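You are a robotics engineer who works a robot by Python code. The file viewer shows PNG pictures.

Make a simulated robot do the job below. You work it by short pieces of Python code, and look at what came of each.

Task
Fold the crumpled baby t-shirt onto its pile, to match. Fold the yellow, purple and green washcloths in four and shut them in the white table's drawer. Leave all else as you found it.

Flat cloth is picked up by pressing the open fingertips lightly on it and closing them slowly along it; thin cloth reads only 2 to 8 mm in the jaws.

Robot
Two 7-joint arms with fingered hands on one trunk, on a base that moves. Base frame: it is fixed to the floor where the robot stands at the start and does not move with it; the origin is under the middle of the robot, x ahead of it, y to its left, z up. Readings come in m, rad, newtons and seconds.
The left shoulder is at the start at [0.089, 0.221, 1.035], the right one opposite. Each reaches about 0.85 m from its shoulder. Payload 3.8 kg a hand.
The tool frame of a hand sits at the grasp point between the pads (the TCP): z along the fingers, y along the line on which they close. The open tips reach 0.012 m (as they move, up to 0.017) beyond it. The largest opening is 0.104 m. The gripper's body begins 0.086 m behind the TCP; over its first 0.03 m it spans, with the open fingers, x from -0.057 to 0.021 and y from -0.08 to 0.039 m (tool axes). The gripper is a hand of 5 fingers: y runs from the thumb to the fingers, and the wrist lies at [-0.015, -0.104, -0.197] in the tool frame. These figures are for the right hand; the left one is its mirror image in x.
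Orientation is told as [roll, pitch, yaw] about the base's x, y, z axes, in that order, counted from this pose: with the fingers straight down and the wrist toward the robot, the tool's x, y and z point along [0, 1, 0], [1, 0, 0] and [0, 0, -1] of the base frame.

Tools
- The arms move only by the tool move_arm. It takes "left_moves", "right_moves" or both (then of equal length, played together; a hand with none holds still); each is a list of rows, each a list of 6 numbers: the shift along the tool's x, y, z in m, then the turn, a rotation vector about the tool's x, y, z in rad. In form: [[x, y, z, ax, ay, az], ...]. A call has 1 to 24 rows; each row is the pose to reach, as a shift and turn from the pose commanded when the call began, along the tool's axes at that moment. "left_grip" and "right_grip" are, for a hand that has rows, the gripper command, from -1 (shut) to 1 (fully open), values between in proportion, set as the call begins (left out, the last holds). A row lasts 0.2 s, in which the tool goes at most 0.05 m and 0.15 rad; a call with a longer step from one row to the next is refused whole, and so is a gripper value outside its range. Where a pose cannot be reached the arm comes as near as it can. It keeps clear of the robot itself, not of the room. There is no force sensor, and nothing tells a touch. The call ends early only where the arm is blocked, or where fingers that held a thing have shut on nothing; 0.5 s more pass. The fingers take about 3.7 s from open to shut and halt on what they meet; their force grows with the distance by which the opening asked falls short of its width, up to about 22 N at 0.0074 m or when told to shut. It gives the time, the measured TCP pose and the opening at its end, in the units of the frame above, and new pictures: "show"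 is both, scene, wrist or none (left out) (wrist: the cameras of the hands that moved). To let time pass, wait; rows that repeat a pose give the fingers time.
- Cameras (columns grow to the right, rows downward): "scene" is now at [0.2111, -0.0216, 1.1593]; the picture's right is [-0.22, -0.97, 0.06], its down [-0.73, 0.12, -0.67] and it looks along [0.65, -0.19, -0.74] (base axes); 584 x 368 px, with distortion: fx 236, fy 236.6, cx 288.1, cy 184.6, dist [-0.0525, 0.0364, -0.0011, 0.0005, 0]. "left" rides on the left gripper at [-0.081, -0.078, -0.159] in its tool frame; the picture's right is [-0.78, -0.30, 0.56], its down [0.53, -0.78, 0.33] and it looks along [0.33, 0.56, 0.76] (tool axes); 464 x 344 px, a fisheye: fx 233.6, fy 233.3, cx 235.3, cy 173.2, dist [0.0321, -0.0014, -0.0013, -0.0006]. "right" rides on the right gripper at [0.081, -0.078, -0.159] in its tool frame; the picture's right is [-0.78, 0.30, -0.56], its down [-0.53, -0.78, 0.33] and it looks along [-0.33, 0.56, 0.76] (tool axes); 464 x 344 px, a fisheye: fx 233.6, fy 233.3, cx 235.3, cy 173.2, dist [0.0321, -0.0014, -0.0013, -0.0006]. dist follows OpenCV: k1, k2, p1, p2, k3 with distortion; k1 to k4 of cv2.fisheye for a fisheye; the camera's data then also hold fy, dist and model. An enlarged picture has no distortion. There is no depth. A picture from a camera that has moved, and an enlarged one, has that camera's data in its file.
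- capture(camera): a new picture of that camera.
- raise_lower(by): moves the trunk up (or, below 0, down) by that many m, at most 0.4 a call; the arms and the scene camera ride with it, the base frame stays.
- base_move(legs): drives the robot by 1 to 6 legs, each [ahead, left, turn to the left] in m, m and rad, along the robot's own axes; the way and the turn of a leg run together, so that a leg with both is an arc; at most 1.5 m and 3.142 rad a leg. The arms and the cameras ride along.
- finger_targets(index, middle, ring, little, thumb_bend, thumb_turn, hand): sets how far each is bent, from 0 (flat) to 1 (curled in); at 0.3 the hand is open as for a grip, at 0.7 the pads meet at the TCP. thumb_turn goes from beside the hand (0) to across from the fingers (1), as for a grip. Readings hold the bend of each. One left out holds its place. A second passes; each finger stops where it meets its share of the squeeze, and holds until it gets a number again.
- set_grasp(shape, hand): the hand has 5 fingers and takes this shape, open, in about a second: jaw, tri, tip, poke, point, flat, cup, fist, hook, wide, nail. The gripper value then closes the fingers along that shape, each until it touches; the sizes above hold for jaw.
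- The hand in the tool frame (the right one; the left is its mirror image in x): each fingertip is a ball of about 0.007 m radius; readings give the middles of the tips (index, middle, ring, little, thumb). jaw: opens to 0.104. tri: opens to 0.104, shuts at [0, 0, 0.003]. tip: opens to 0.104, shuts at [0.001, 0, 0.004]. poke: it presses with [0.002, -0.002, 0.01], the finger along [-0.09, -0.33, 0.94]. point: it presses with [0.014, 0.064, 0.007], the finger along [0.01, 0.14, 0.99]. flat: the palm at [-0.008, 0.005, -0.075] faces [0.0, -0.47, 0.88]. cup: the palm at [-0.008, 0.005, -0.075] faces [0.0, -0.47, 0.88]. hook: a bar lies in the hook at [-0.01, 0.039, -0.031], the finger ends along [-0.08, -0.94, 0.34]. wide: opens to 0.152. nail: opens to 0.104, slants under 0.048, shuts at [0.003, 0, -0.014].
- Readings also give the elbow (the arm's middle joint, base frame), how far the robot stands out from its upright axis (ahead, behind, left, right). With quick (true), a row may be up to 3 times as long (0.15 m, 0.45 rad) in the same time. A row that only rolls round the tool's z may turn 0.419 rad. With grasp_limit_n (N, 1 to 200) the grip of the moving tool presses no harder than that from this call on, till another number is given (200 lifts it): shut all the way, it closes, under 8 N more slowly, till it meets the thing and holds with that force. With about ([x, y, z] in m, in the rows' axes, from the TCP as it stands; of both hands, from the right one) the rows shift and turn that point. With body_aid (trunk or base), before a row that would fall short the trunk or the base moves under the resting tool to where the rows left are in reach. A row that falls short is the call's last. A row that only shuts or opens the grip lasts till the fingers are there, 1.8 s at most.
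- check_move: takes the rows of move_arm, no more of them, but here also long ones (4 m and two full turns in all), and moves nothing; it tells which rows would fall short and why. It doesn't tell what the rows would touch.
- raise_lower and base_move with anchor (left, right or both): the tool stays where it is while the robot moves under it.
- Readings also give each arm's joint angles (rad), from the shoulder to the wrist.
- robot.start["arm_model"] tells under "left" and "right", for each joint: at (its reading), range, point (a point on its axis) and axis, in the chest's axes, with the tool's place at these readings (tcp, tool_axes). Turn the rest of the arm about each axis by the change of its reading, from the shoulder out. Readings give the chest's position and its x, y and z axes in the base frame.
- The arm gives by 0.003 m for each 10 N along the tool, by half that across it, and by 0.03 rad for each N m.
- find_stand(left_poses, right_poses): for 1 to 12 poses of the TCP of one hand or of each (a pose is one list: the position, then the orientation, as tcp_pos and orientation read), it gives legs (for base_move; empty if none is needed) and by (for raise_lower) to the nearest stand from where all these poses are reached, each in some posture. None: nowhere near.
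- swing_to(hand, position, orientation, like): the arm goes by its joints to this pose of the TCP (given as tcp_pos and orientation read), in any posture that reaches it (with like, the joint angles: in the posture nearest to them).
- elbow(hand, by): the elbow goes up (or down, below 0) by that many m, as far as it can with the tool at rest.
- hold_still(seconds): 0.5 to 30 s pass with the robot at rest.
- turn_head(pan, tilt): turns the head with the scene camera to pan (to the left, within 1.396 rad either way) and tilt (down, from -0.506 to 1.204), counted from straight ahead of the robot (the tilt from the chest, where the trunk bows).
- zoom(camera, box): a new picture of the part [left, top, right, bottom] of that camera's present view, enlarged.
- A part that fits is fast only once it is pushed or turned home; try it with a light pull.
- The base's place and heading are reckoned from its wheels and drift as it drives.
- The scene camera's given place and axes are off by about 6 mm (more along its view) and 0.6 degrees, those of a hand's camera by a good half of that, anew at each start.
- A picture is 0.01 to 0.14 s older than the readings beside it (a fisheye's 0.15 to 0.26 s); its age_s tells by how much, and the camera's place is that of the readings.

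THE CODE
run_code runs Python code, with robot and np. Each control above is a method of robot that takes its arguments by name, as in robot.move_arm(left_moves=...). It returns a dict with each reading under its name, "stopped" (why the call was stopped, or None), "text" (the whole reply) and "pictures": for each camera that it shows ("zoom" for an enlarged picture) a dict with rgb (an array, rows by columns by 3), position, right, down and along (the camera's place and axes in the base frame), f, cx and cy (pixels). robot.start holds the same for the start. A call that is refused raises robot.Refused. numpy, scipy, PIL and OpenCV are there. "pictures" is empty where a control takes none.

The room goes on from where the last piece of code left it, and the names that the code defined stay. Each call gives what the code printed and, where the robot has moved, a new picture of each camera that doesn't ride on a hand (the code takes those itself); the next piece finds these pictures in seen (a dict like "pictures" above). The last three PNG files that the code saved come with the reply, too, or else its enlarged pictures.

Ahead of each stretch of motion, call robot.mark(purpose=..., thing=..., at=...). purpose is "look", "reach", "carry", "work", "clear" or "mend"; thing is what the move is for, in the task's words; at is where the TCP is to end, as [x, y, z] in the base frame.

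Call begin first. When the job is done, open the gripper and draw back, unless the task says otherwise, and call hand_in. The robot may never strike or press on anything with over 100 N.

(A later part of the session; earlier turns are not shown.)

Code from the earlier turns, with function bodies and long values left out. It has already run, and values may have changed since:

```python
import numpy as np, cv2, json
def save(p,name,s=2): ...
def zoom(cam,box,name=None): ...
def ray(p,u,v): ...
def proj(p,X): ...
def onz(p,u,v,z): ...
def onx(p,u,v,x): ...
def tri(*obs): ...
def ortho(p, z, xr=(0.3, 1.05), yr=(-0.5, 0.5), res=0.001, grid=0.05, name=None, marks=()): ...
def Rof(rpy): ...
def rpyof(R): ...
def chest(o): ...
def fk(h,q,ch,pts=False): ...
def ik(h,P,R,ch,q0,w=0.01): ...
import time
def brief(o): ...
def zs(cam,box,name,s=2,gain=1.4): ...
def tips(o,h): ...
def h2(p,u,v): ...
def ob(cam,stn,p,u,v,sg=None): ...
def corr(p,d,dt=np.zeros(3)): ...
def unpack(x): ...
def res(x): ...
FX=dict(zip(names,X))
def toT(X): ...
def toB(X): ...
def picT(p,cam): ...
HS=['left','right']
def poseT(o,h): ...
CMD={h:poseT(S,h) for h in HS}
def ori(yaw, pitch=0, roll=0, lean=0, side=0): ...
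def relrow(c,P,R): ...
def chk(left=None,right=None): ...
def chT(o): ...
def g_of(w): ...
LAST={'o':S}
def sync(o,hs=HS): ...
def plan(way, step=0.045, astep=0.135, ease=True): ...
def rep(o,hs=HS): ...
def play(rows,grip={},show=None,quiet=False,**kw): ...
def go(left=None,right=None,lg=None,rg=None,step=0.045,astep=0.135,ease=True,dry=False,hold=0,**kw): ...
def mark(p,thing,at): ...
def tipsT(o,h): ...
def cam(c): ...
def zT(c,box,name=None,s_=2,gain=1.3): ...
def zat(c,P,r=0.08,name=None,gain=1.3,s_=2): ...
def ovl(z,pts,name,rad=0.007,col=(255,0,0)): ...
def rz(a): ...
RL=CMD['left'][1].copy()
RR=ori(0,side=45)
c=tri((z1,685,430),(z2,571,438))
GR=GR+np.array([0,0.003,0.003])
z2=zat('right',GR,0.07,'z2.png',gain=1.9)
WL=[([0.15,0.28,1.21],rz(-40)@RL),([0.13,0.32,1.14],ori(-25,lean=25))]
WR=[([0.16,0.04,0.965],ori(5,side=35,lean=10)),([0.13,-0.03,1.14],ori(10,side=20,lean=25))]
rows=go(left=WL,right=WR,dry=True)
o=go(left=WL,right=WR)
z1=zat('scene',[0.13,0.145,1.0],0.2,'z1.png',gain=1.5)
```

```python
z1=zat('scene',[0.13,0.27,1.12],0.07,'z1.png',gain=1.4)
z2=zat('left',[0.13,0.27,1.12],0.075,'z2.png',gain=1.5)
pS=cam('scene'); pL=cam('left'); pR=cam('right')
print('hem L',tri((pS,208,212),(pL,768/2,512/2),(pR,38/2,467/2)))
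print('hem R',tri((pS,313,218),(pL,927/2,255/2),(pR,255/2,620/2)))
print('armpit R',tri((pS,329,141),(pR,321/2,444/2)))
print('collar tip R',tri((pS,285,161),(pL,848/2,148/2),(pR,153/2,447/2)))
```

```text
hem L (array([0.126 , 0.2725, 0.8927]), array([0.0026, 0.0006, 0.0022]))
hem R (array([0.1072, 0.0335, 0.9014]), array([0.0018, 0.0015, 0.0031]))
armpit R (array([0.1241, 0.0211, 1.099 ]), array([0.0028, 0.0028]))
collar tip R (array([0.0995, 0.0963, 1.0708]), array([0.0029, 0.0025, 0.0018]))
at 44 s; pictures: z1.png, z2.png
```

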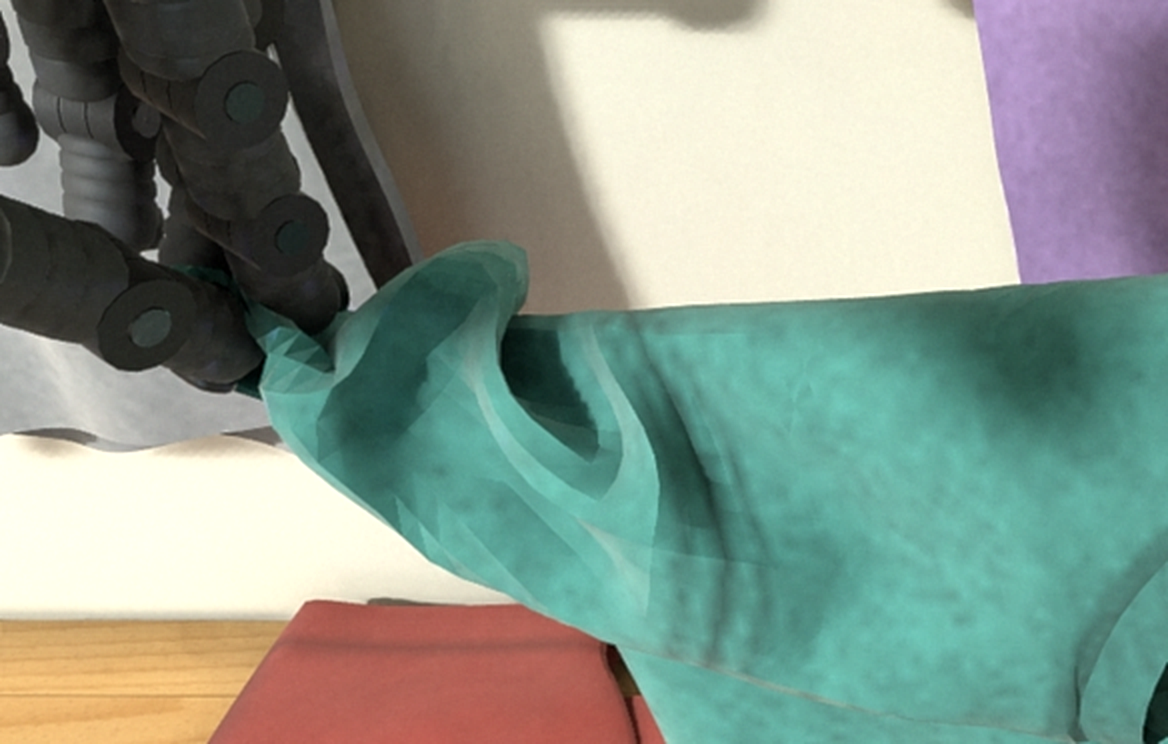

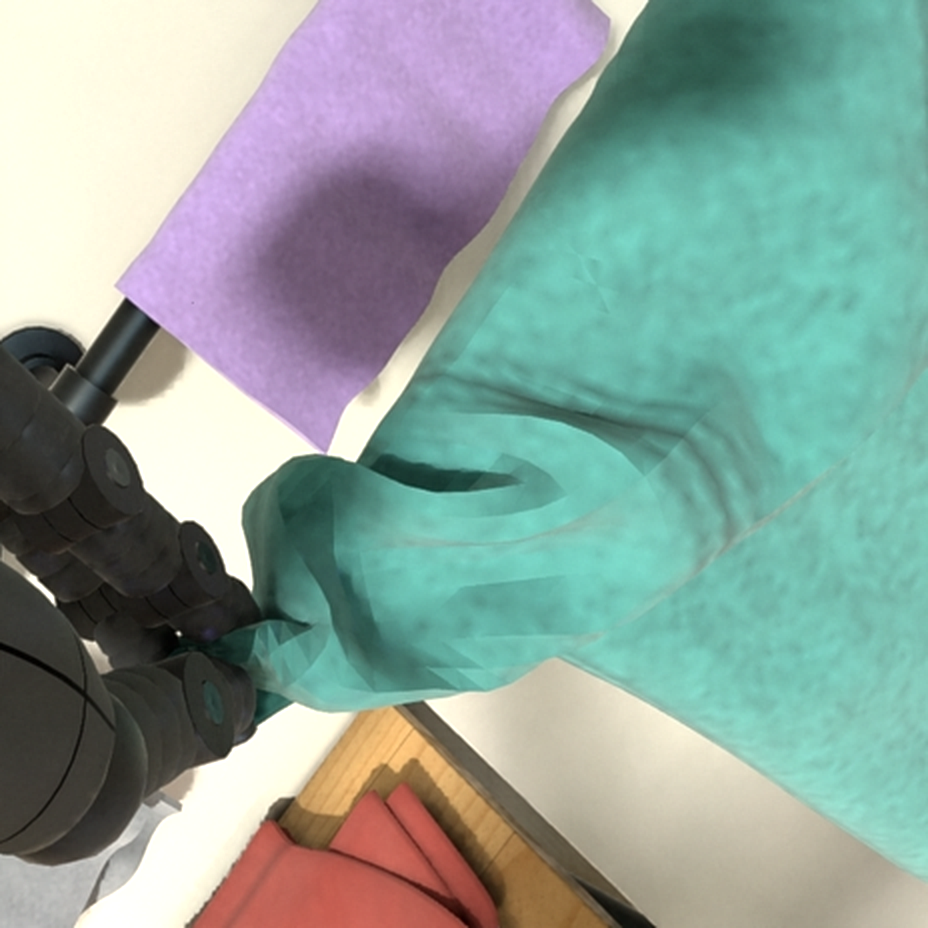

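```python
ZT=0.784
sg=np.radians(-20); a_=np.array([np.cos(sg),np.sin(sg),0]); l_=np.array([-np.sin(sg),np.cos(sg),0]); H=np.array([0.05,0.208,ZT]); UP=np.array([0,0,1.])
prof=[(-0.05,0.275,25),(0.03,0.21,20),(0.14,0.11,12),(0.222,0.04,3),(0.247,0.02,0)]
WL=[(H+a_*s_+l_*0.175+UP*h,ori(yw,lean=ln)) for (s_,h,ln),yw in zip(prof,[-25,-18,-5,8,12])]
WR=[(H+a_*s_-l_*0.175+UP*h,ori(yw,lean=ln,side=sd)) for (s_,h,ln),yw,sd in zip(prof,[5,0,-8,-13,-15],[20,20,18,15,15])]
rows=go(left=WL,right=WR,dry=True,step=0.035)
print(WL[0][0],WR[0][0],WL[-1][0],WR[-1][0])
```

```text
19 rows: ['left hand would fall short: row 6, 7 (row 6: joint 4 at its end (1 is at the shoulder); short by 0.011 m and 0.0 rad; another posture of the arm reaches the last pose; with body_aid the robot looks for a place from which the rows are in reach)', 'right hand would fall short: row 2, 3, 4, 5, 6, 7, 8, 9, 10, 11, 12, 13 (row 2: joint 4 at its end (1 is at the shoulder); short by 0.029 m and 0.0 rad; another posture of the arm reaches the last pose; with body_aid the robot looks for a place from which the rows are in reach)']
[0.0629 0.3895 1.059 ] [-0.0568  0.0607  1.059 ] [0.342 0.288 0.804] [ 0.2223 -0.0409  0.804 ]
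at 44 s; pictures: scene
```

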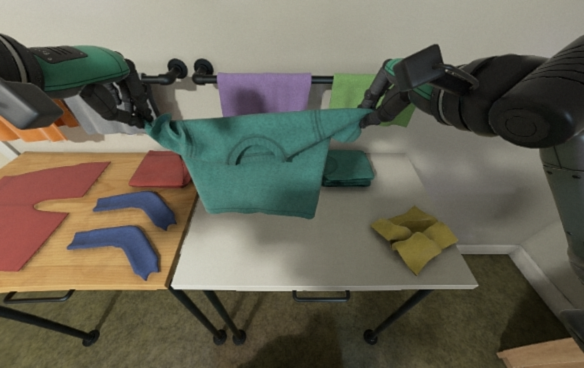

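```python
prof=[(-0.02,0.27,0),(0.045,0.205,0),(0.145,0.11,0),(0.222,0.04,0),(0.247,0.02,0)]
WL=[(H+a_*s_+l_*0.175+UP*h,ori(yw,lean=ln)) for (s_,h,ln),yw in zip(prof,[-25,-18,-5,8,12])]
WR=[(H+a_*s_-l_*0.175+UP*h,ori(yw,lean=ln,side=sd)) for (s_,h,ln),yw,sd in zip(prof,[20,10,-5,-13,-15],[15,15,15,15,15])]
rows=go(left=WL,right=WR,dry=True,step=0.035)
print(WL[0][0],WR[0][0])
for h,W in (('left',WL),('right',WR)):
    q=np.array(LAST['o'][h+'_joint angles'])
    for P,R in W:
        q,e,er=ik(h,P,R,chT(LAST['o']),q); print(h,q.round(2),round(e,4),fk(h,q,chT(LAST['o']),True)[2][5])
```

```text
18 rows: ['right hand would fall short: row 2, 3, 4, 5, 6, 7, 8, 9 (row 2: joint 4 at its end (1 is at the shoulder); short by 0.02 m and 0.017 rad; another posture of the arm reaches the last pose; with body_aid the robot looks for a place from which the rows are in reach)']
[0.0911 0.3793 1.054 ] [-0.0286  0.0504  1.054 ]
left [ 0.63  1.63 -0.41  2.2   1.57 -1.02  0.21] 0.0 [0.0027 0.437  1.2512]
left [ 0.74  1.24 -0.6   2.05  1.15 -1.15  0.37] 0.0 [0.0574 0.4036 1.1862]
left [ 0.83  0.83 -0.79  1.66  0.73 -1.15  0.55] 0.0 [0.1433 0.3469 1.0912]
left [ 0.94  0.5  -0.88  1.18  0.49 -1.05  0.72] 0.0 [0.2129 0.2968 1.0212]
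left [ 1.    0.37 -0.9   0.96  0.43 -0.99  0.76] 0.0 [0.2366 0.2809 1.0012]
right [ 0.75  0.45 -0.58  2.49  0.82 -1.91  0.92] 0.0231 [-0.0782 -0.0323  1.2497]
right [ 0.48  0.64 -0.58  2.49  0.55 -1.61  0.93] 0.0004 [-0.067  -0.0545  1.1712]
right [ 0.44  0.59 -0.62  2.11  0.39 -1.4   0.98] 0.0 [ 0.0211 -0.0627  1.083 ]
right [ 0.51  0.49 -0.64  1.74  0.33 -1.23  0.98] 0.0 [ 0.0936 -0.0749  1.0168]
right [ 0.55  0.45 -0.64  1.6   0.33 -1.17  0.97] 0.0 [ 0.1175 -0.0799  0.9978]
at 44 s; pictures: scene
```

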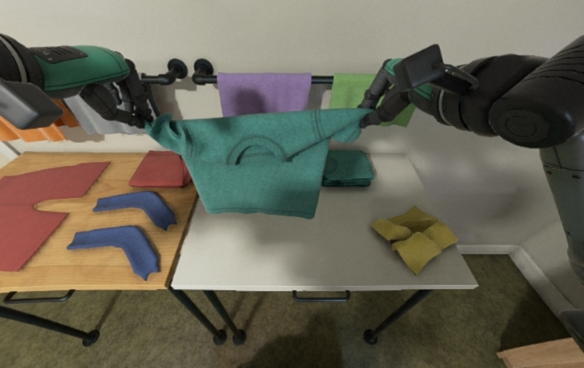

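```python
WR=[(H+a_*s_-l_*0.175+UP*h,ori(yw,lean=ln,side=sd)) for (s_,h,_),yw,sd,ln in zip(prof,[30,20,0,-10,-15],[5,8,12,15,15],[-12,-8,-3,0,0])]
def feas(**kw):
    way={h:kw[h] for h in HS if h in kw}; rows=plan(way,kw.get('step',0.045)); n=len(rows[list(rows)[0]]); idx=np.unique(np.linspace(0,n-1,min(n,24)).round().astype(int))
    t=chk(**{h:[rows[h][i] for i in idx] for h in rows}); ok=t.startswith('every row')
    if not ok: print([x for x in t.split('\n') if 'fingertips' not in x])
    return ok
if feas(left=WL,right=WR,step=0.035):
    mark('work','baby t-shirt',WL[-1][0])
    o=go(left=WL,right=WR,step=0.035)
    z1=zat('scene',[0.18,0.14,0.79],0.19,'z1.png',gain=1.4)
    save(robot.capture(camera='right')['pictures']['right'],'r0.png'); save(robot.capture(camera='left')['pictures']['left'],'l0.png')
```

```text
['right hand would fall short: row 2, 3, 4, 5, 6, 7 (row 2: joint 4 at its end (1 is at the shoulder); short by 0.011 m and 0.017 rad; another posture of the arm reaches the last pose; with body_aid the robot looks for a place from which the rows are in reach)']
at 44 s; pictures: scene
```

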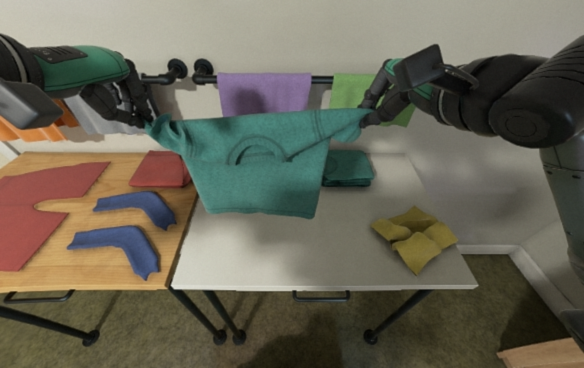

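```python
def wd(h,P,R):
    c=chT(LAST['o']); sgn=1 if h=='left' else -1
    sh=c[0]+c[1]@np.array([0.0396,sgn*0.2211,0]); w=P+R@np.array([0.015*sgn,-0.104,-0.197]); return round(float(np.linalg.norm(w-sh)),3)
print(LAST['o']['right_joint angles'],wd('right',*CMD['right']))
WL2=[([0.12,0.34,1.11],ori(-25,lean=10))]+WL
WR2=[([0.07,-0.005,1.11],ori(25,lean=-3,side=8))]+[(H+a_*s_-l_*0.175+UP*h,ori(yw,lean=ln,side=sd)) for (s_,h,_),yw,sd,ln in zip(prof,[30,20,0,-10,-15],[3,8,12,15,15],[-18,-12,-3,0,0])]
rows=plan({'left':WL2,'right':WR2},0.035)
print([wd('right',*w) for w in rows['right']]); print([round(float(np.linalg.norm(a[0]-b[0])),3) for a,b in zip(rows['left'],rows['right'])])
if feas(left=WL2,right=WR2,step=0.035):
    mark('work','baby t-shirt',WL[-1][0])
    o=go(left=WL2,right=WR2,step=0.035)
    z1=zat('scene',[0.18,0.14,0.79],0.19,'z1.png',gain=1.4)
    save(robot.capture(camera='right')['pictures']['right'],'r0.png'); save(robot.capture(camera='left')['pictures']['left'],'l0.png')
```

```text
[0.651, 0.634, -0.302, 2.442, 0.541, -1.497, 0.836] 0.271
[0.278, 0.291, 0.301, 0.311, 0.319, 0.311, 0.298, 0.288, 0.287, 0.287, 0.297, 0.308, 0.321, 0.337, 0.356, 0.378, 0.404, 0.431, 0.46, 0.476]
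[0.35, 0.35, 0.349, 0.349, 0.349, 0.348, 0.348, 0.349, 0.35, 0.35, 0.35, 0.35, 0.35, 0.35, 0.35, 0.35, 0.35, 0.35, 0.35, 0.35]
t 48.7 rows 20
  left T [0.341  0.2876 0.8039] rpy [ 0.3 -0.1 11.9] err mm [-0.9 -0.4 -0.1] deg 0.3 open 0.0
  right T [ 0.2218 -0.0411  0.8045] rpy [ 14.7   3.6 -14.4] err mm [-0.4 -0.1  0.5] deg 0.3 open 0.0
at 49 s; pictures: scene, z1.png, r0.png, l0.png
```

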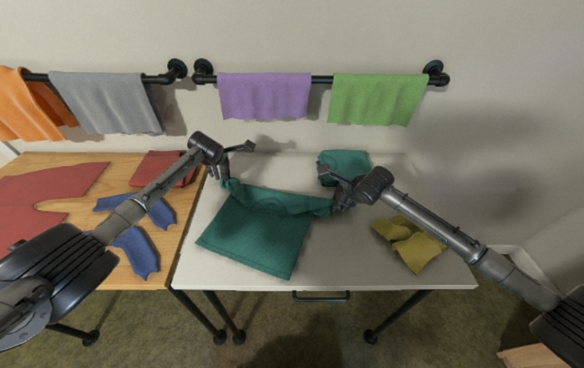

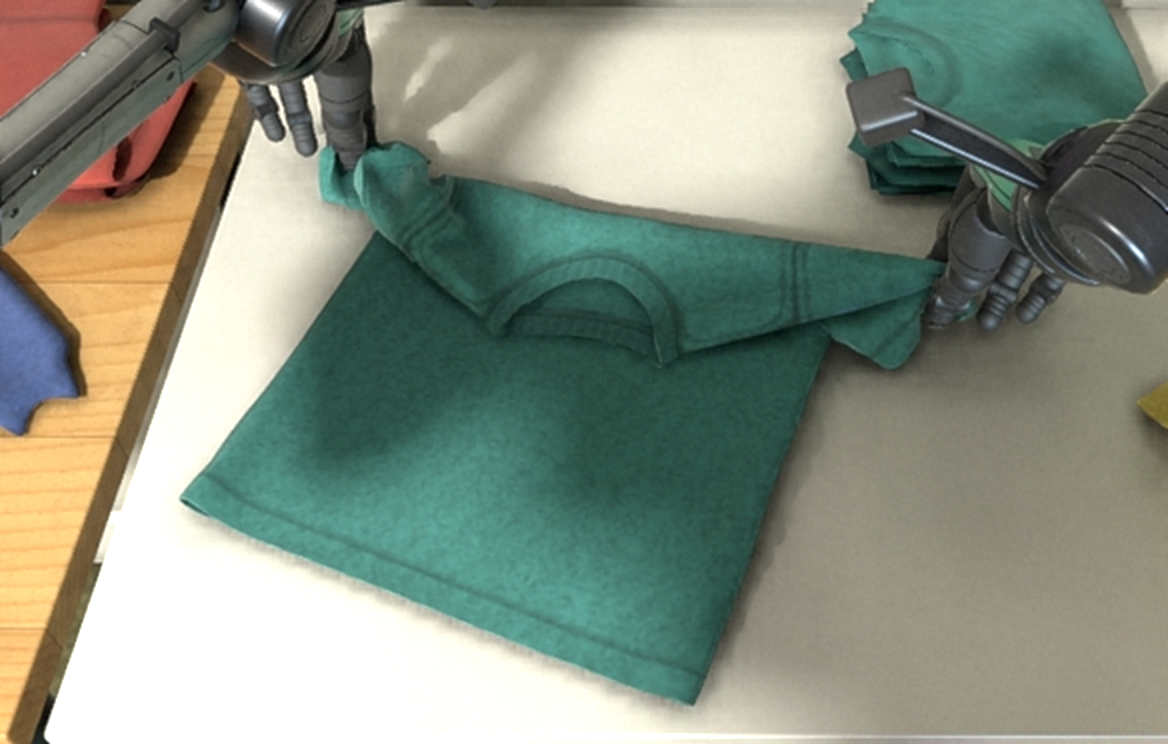

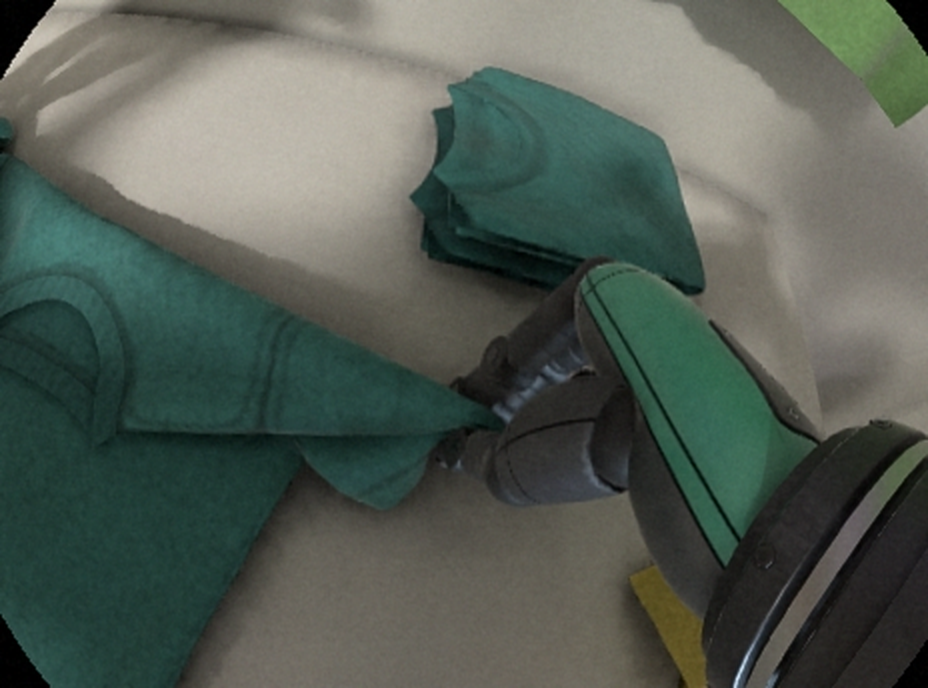

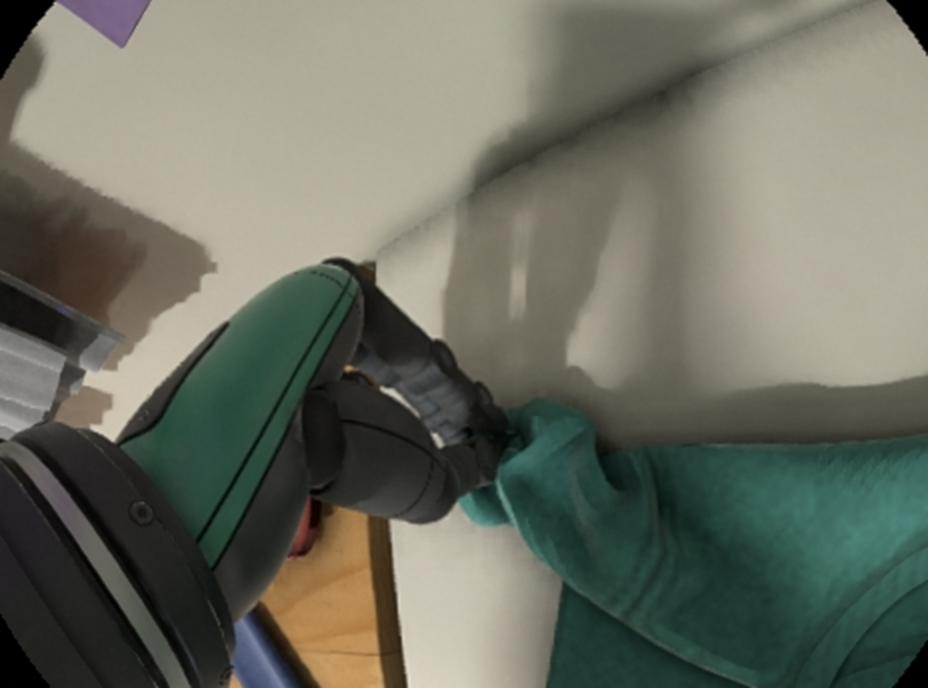

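```python
z1=zat('scene',[0.24,0.15,0.80],0.10,'z1.png',gain=1.7)
z2=zat('right',[0.23,0.13,0.80],0.10,'z2.png',gain=2)
z3=zat('left',[0.25,0.17,0.80],0.10,'z3.png',gain=2)
```

```text
at 49 s; pictures: z1.png, z2.png, z3.png
```

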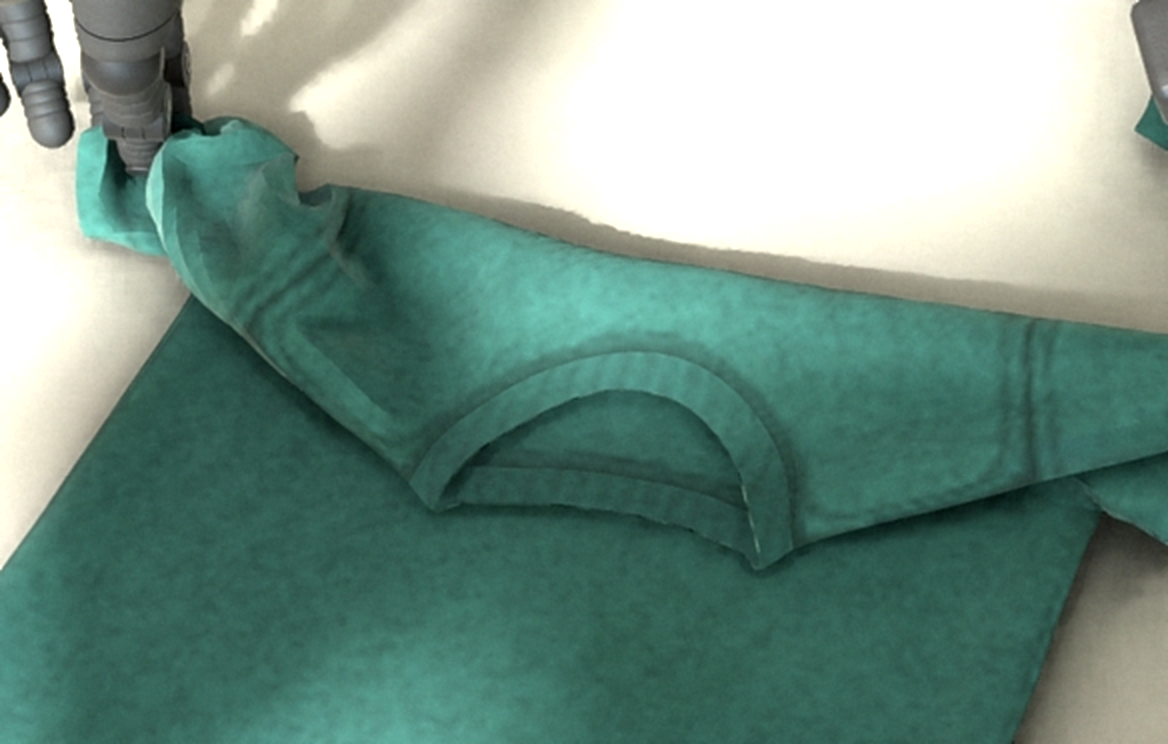

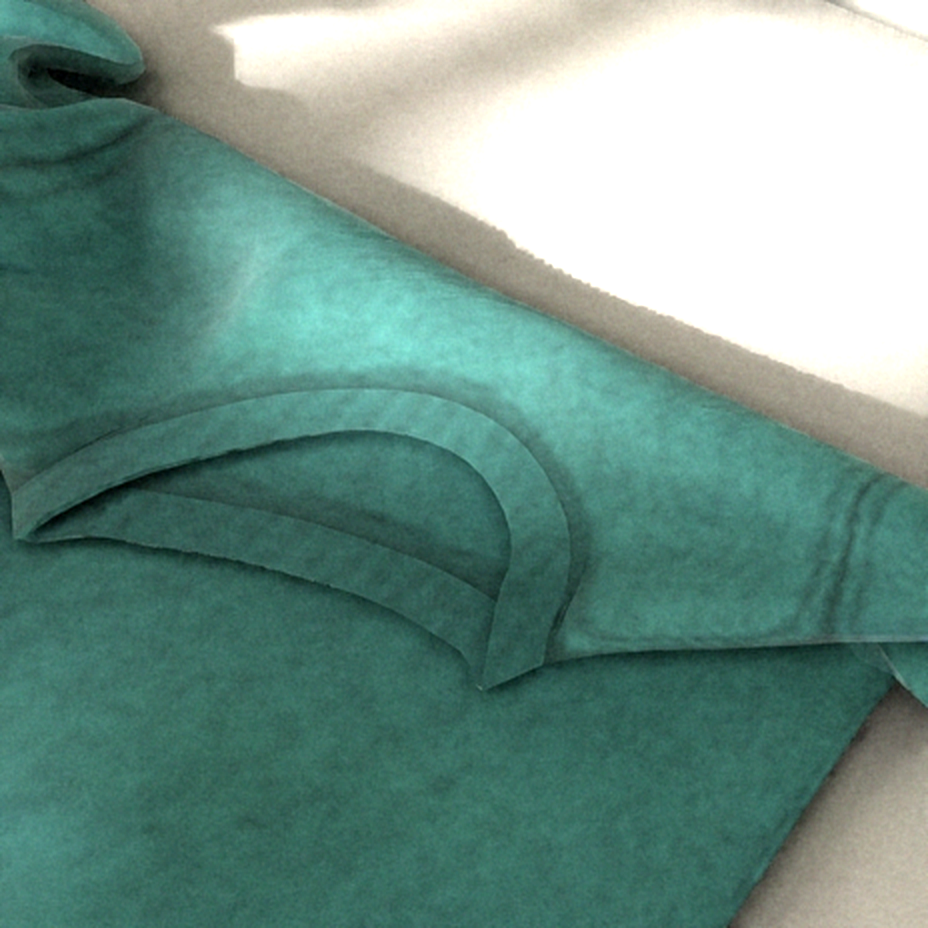

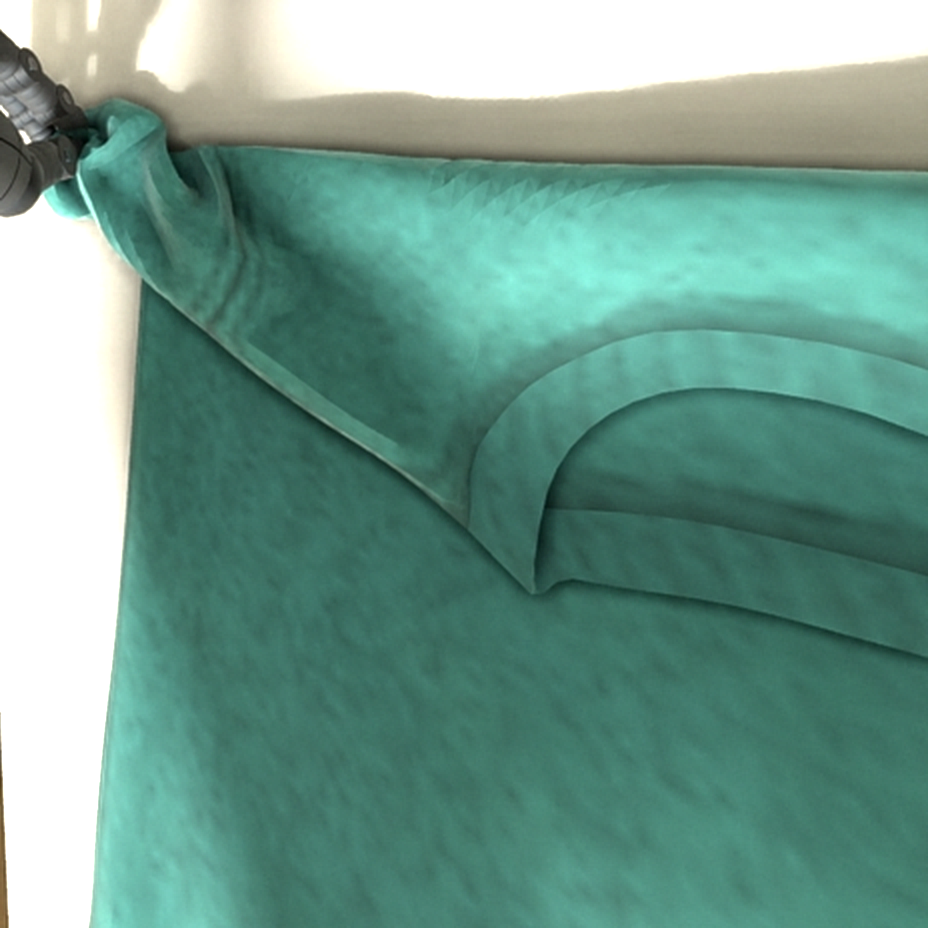

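```python
print('tipL',tri((z1,434,511),(z2,16,540),(z3,535,593)))
print('tipR',tri((z1,759,569),(z2,482,689)))
print('bandL',tri((z1,410,480),(z3,469,527)))
print('bandR',tri((z1,796,549),(z2,542,666)))
print('shoulderR',tri((z1,1035,483),(z2,818,643)))
print('shoulderL',tri((z1,245,335),(z3,214,335)))
print('fold R',tri((z1,1047,322),(z2,875,475)))
print('front neck',tri((z1,632,390),(z2,385,431)))
```

```text
tipL (array([0.2037, 0.1897, 0.792 ]), array([0.0026, 0.0034, 0.0025]))
tipR (array([0.185 , 0.1048, 0.7907]), array([0.0022, 0.0022]))
bandL (array([0.2138, 0.1959, 0.7882]), array([0.0008, 0.0008]))
bandR (array([0.1915, 0.0955, 0.7908]), array([0.0025, 0.0025]))
shoulderR (array([0.2038, 0.0349, 0.8029]), array([0.0037, 0.0037]))
shoulderL (array([0.2567, 0.2441, 0.7969]), array([0.0018, 0.0018]))
fold R (array([0.243 , 0.0305, 0.8232]), array([0.0042, 0.0042]))
front neck (array([0.2354, 0.1394, 0.805 ]), array([0.0038, 0.0038]))
at 49 s; pictures: none, as the robot has not moved
```

```python
PL,RLc=CMD['left']; PR,RRc=CMD['right']
mark('clear','baby t-shirt',PL+[0,0,0.07])
rows={'left':[(PL-UP*0.002,RLc)]*5,'right':[(PR-UP*0.002,RRc)]*5}
CM=dict(CMD); CMD['left']=rows['left'][-1]; CMD['right']=rows['right'][-1]
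r2=plan({'left':[(PL+UP*0.035+l_*0.008,RLc),(PL+UP*0.08-a_*0.02,ori(0))],'right':[(PR+UP*0.035-l_*0.015,RRc),(PR+UP*0.08-a_*0.02,ori(-15))]},0.025)
CMD.update(CM)
for h in HS: rows[h]+=r2[h]
o=play(rows,{'left':0.04,'right':0.04})
time.sleep(1)
z1=zat('scene',[0.2,0.14,0.79],0.17,'z1.png',gain=1.5)
z2=zat('right',[0.23,0.10,0.80],0.14,'z2.png',gain=1.7)
z3=zat('left',[0.27,0.2,0.80],0.13,'z3.png',gain=1.7)
```

```text
t 51.4 rows 10
  left T [0.3226 0.2947 0.8836] rpy [ 0.3  0.  -0.1] err mm [-0.5 -0.1 -0.4] deg 0.3 open 0.0389
  right T [ 0.2029 -0.034   0.8842] rpy [ -0.1  -0.2 -15.3] err mm [-0.6  0.1  0.2] deg 0.4 open 0.0393
at 51 s; pictures: scene, z1.png, z2.png, z3.png
```

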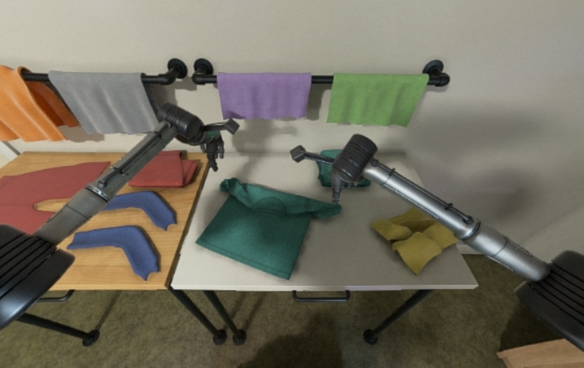

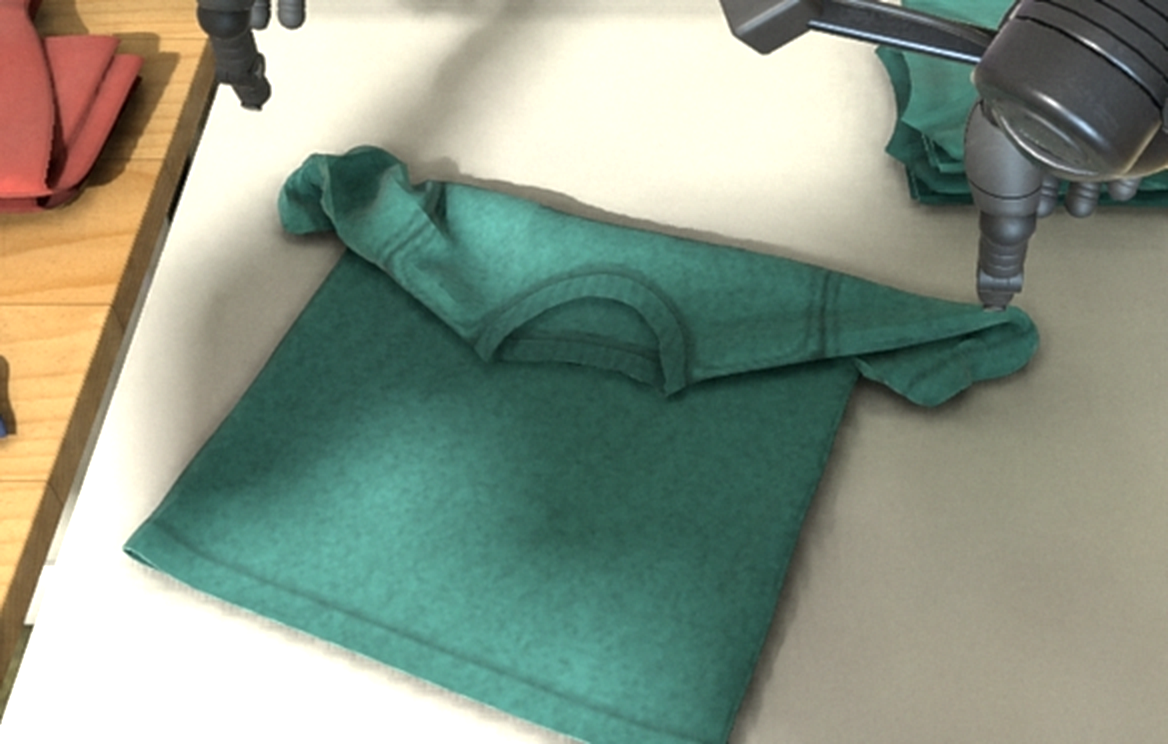

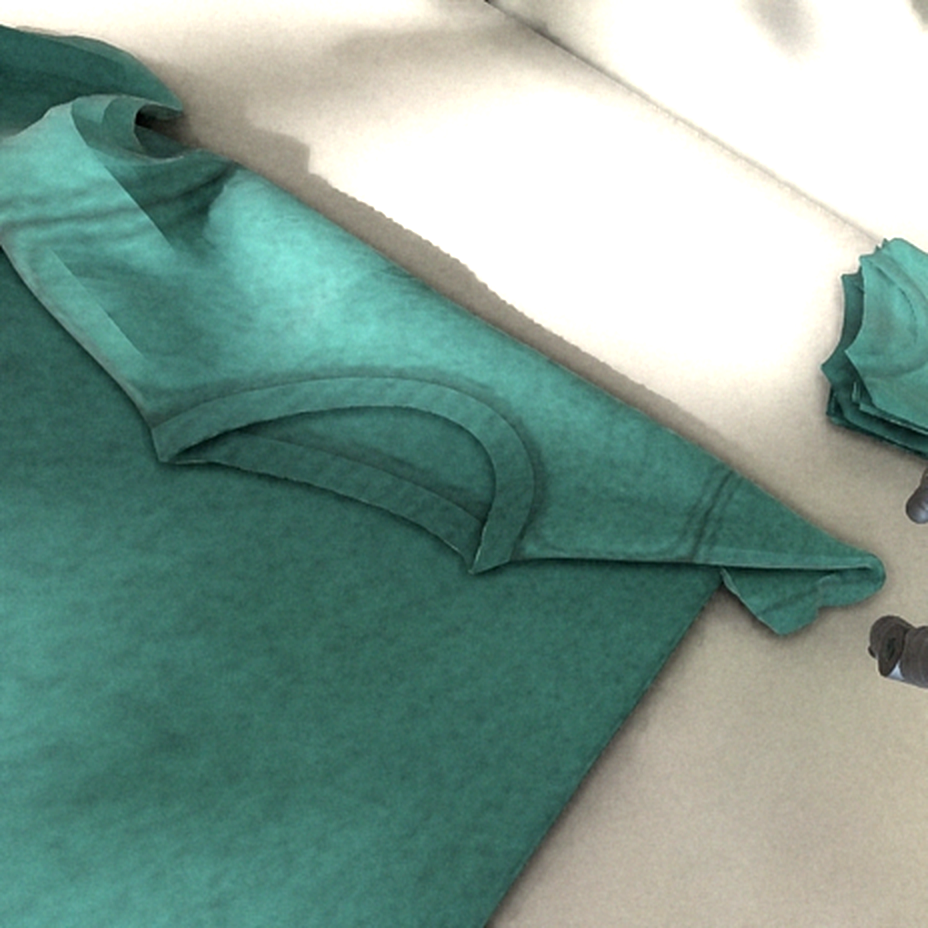

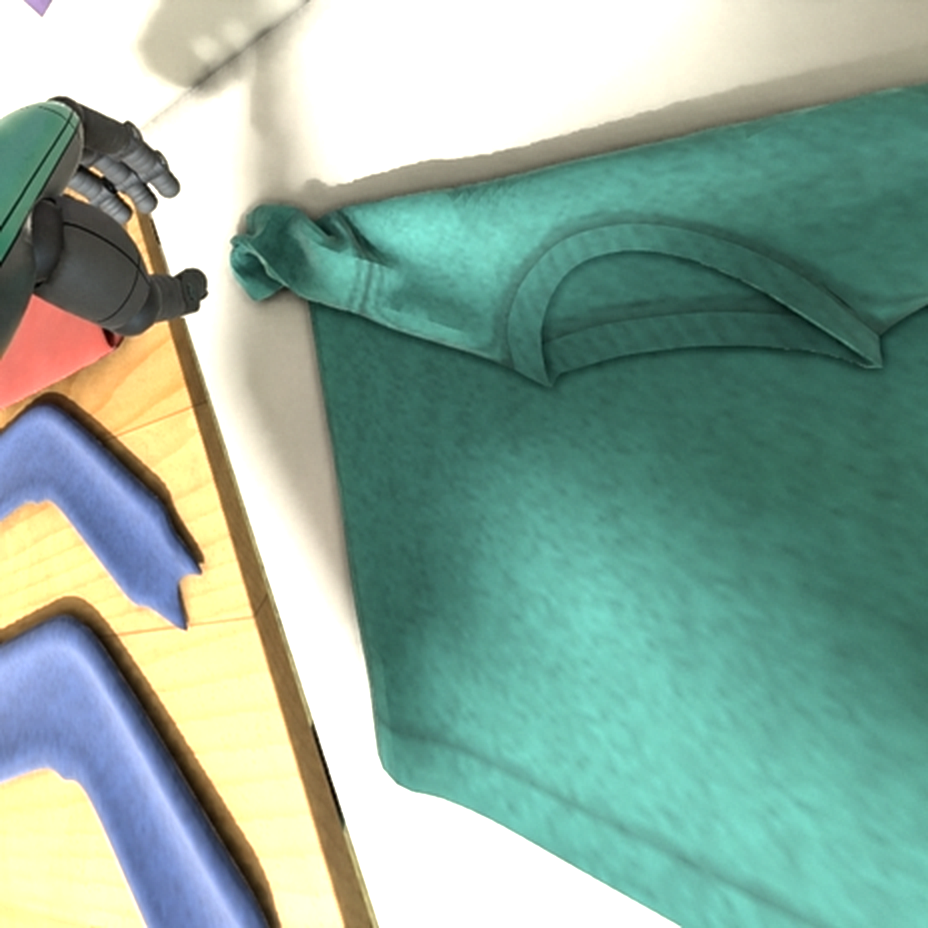

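```python
print('tipL',tri((z1,489,362),(z2,161,461),(z3,551,387)))
print('tipR',tri((z1,672,393),(z2,476,573),(z3,881,367)))
print('bandL',tri((z1,473,341),(z2,151,431),(z3,512,364)))
print('bandR',tri((z1,690,382),(z2,518,560),(z3,880,336)))
print('shoulderR',tri((z1,822,359),(z2,695,563)))
print('shoulderL',tri((z1,385,269),(z2,3,243),(z3,362,316)))
print('fold R',tri((z1,832,272),(z2,735,473)))
print('fold L',tri((z1,436,182),(z2,232,166),(z3,335,211)))
print('armpit R',tri((z1,857,376),(z2,723,583)))
print('cuffR low',tri((z1,930,405),(z2,783,635)))
for nm,(u,v) in dict(n1=(846,355),n3=(821,369)).items(): print(nm,proj(z2,toT(FX[nm])),(u,v))
```

```text
tipL (array([0.2043, 0.1881, 0.7943]), array([0.0021, 0.0022, 0.0007]))
tipR (array([0.1869, 0.1045, 0.7931]), array([0.0024, 0.0023, 0.0003]))
bandL (array([0.2148, 0.1953, 0.7945]), array([0.0003, 0.0018, 0.0018]))
bandR (array([0.1945, 0.0958, 0.7906]), array([0.0017, 0.0017, 0.0012]))
shoulderR (array([0.2102, 0.0326, 0.7866]), array([0., 0.]))
shoulderL (array([0.256 , 0.2417, 0.8002]), array([0.0018, 0.0019, 0.0009]))
fold R (array([0.2598, 0.026 , 0.791 ]), array([0.0009, 0.0009]))
fold L (array([0.3133, 0.2235, 0.801 ]), array([0.0015, 0.0013, 0.0018]))
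armpit R (array([0.2047, 0.0164, 0.7807]), array([0.0003, 0.0003]))
cuffR low (array([ 0.1834, -0.0156,  0.788 ]), array([0.0009, 0.0009]))
n1 [[848.0401 359.1773]] (846, 355)
n3 [[823.3184 374.3822]] (821, 369)
at 51 s; pictures: none, as the robot has not moved
```

```python
def thumb_at(T,R,w): return np.array(T,float)-R@np.array([0,-(w/2+0.0075),0.003])
def finger_at(T,R,w): return np.array(T,float)-R@np.array([0,(w/2+0.0075),0.004])
E=np.array([0.243,0.227,0.0]); n_=np.array([np.cos(np.radians(-42)),np.sin(np.radians(-42)),0]); RS=ori(-42,pitch=-30)
print(RS[:,2])
T0=E-n_*0.018+UP*0.799
WL=[(thumb_at(T0-n_*0.01+UP*0.04,RS,0.039),RS),(thumb_at(T0,RS,0.039),RS)]
WR=[([0.2,0.0,0.88],ori(0,pitch=-10)),([0.195,0.02,0.865],ori(10,pitch=-20))]
mark('reach','baby t-shirt',WL[-1][0])
if feas(left=WL,right=WR):
    o=go(left=WL,right=WR,step=0.03)
    print(tipsT(o,'left'))
    z1=zat('scene',E+UP*0.8,0.07,'z1.png',gain=1.6)
    z2=zat('right',E+UP*0.8,0.06,'z2.png',gain=1.9)
    z3=zat('left',E+UP*0.8,0.06,'z3.png',gain=1.9)
```

```text
[ 0.3716 -0.3346 -0.866 ]
t 53.9 rows 10
  left T [0.2456 0.2246 0.8147] rpy [  0.  -30.2 -41.9] err mm [-0.3  0.2 -0.4] deg 0.2 open 0.0389
  right T [0.1944 0.0199 0.8652] rpy [  0.  -19.9   9.9] err mm [-0.6 -0.1  0.2] deg 0.1 open 0.0393
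[[0.2597 0.203  0.8254]
 [0.2712 0.2158 0.8251]
 [0.282  0.2286 0.8282]
 [0.2882 0.2436 0.8396]
 [0.2284 0.2399 0.7979]]
at 54 s; pictures: scene, z1.png, z2.png, z3.png
```

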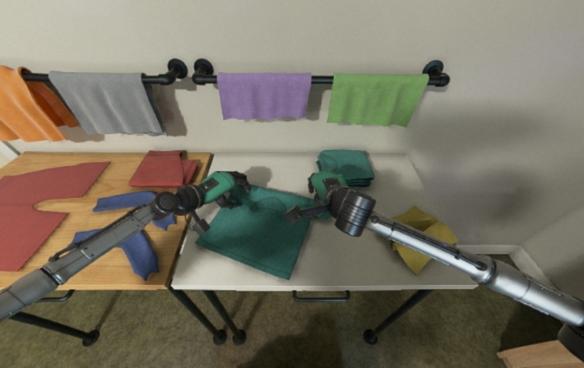

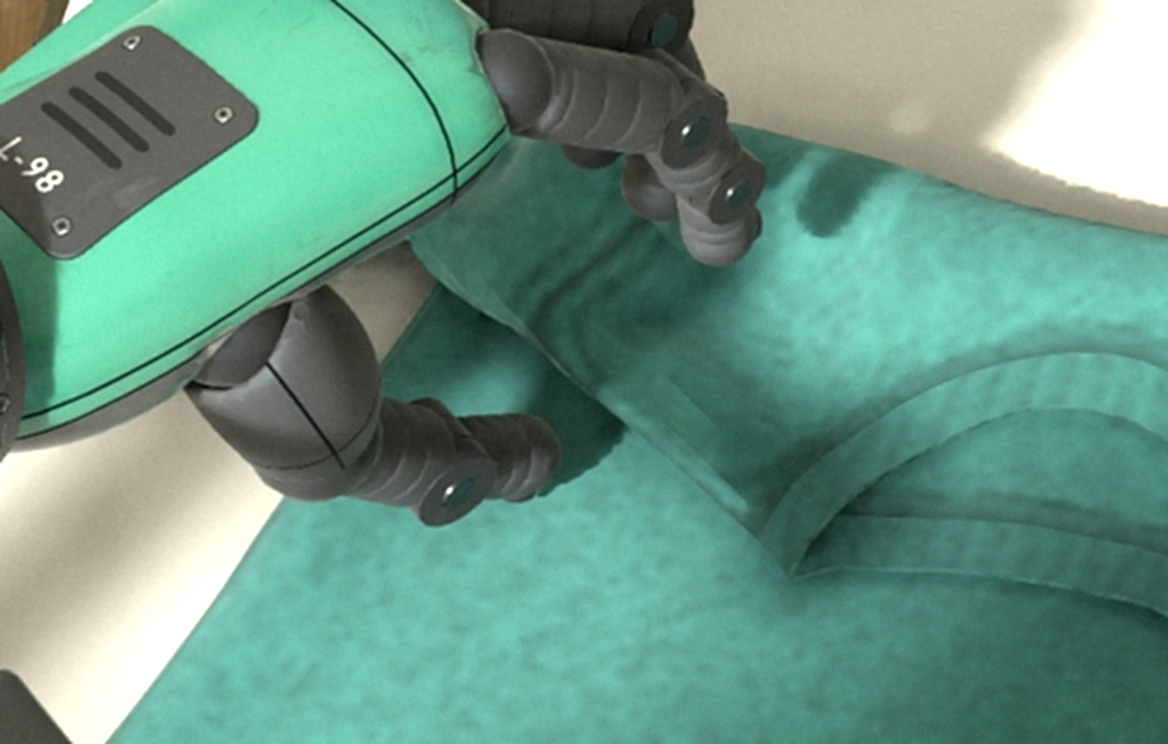

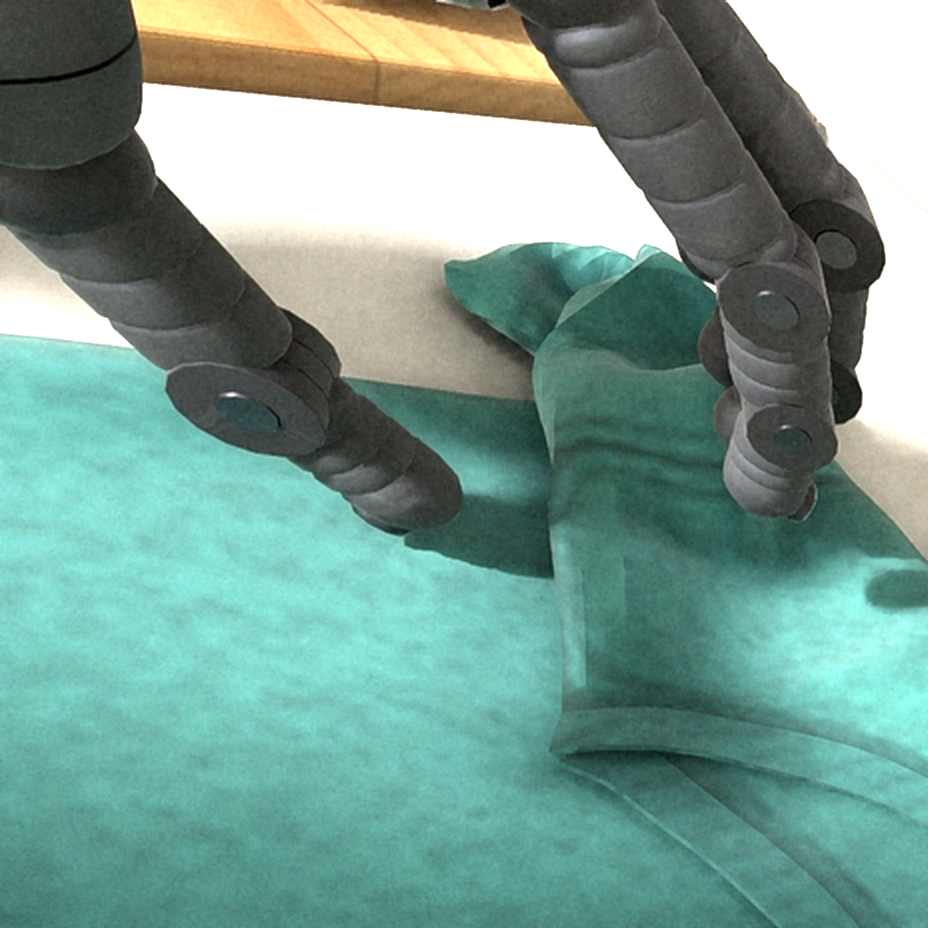

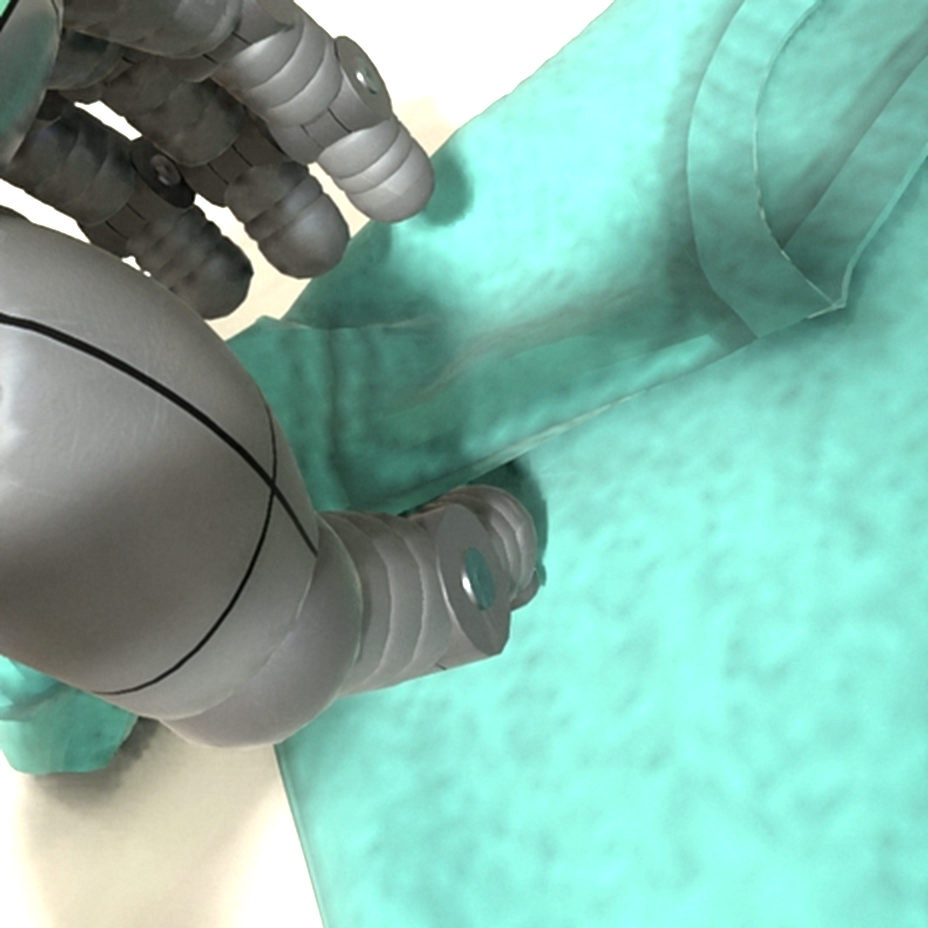

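```python
print(tri((z1,533,342),(z2,553,465),(z3,350,512)), tri((z1,797,577),(z2,551,752),(z3,843,305)), tri((z1,552,452),(z2,430,497),(z3,492,535)))
T1=E+n_*0.012+UP*0.7975
o=go(left=[(thumb_at(E-n_*0.01+UP*0.7975,RS,0.039),RS),(thumb_at(T1,RS,0.039),RS)],step=0.01)
print(tipsT(o,'left'))
z2=zat('right',E+UP*0.8,0.06,'z2.png',gain=1.7)
z3=zat('left',E+UP*0.8,0.06,'z3.png',gain=1.5)
```

```text
(array([0.2537, 0.2437, 0.7997]), array([0.0028, 0.0027, 0.002 ])) (array([0.2021, 0.1899, 0.7935]), array([0.0036, 0.0039, 0.0029])) (array([0.224 , 0.237 , 0.8021]), array([0.0043, 0.0042, 0.0037]))
t 56.1 rows 5
  left T [0.2671 0.2052 0.8131] rpy [  0.  -30.1 -41.8] err mm [-1.1  0.9 -0.5] deg 0.2 open 0.0389
[[0.2813 0.1836 0.8238]
 [0.2927 0.1964 0.8234]
 [0.3035 0.2093 0.8266]
 [0.3097 0.2242 0.8379]
 [0.2499 0.2205 0.7963]]
at 56 s; pictures: scene, z2.png, z3.png
```

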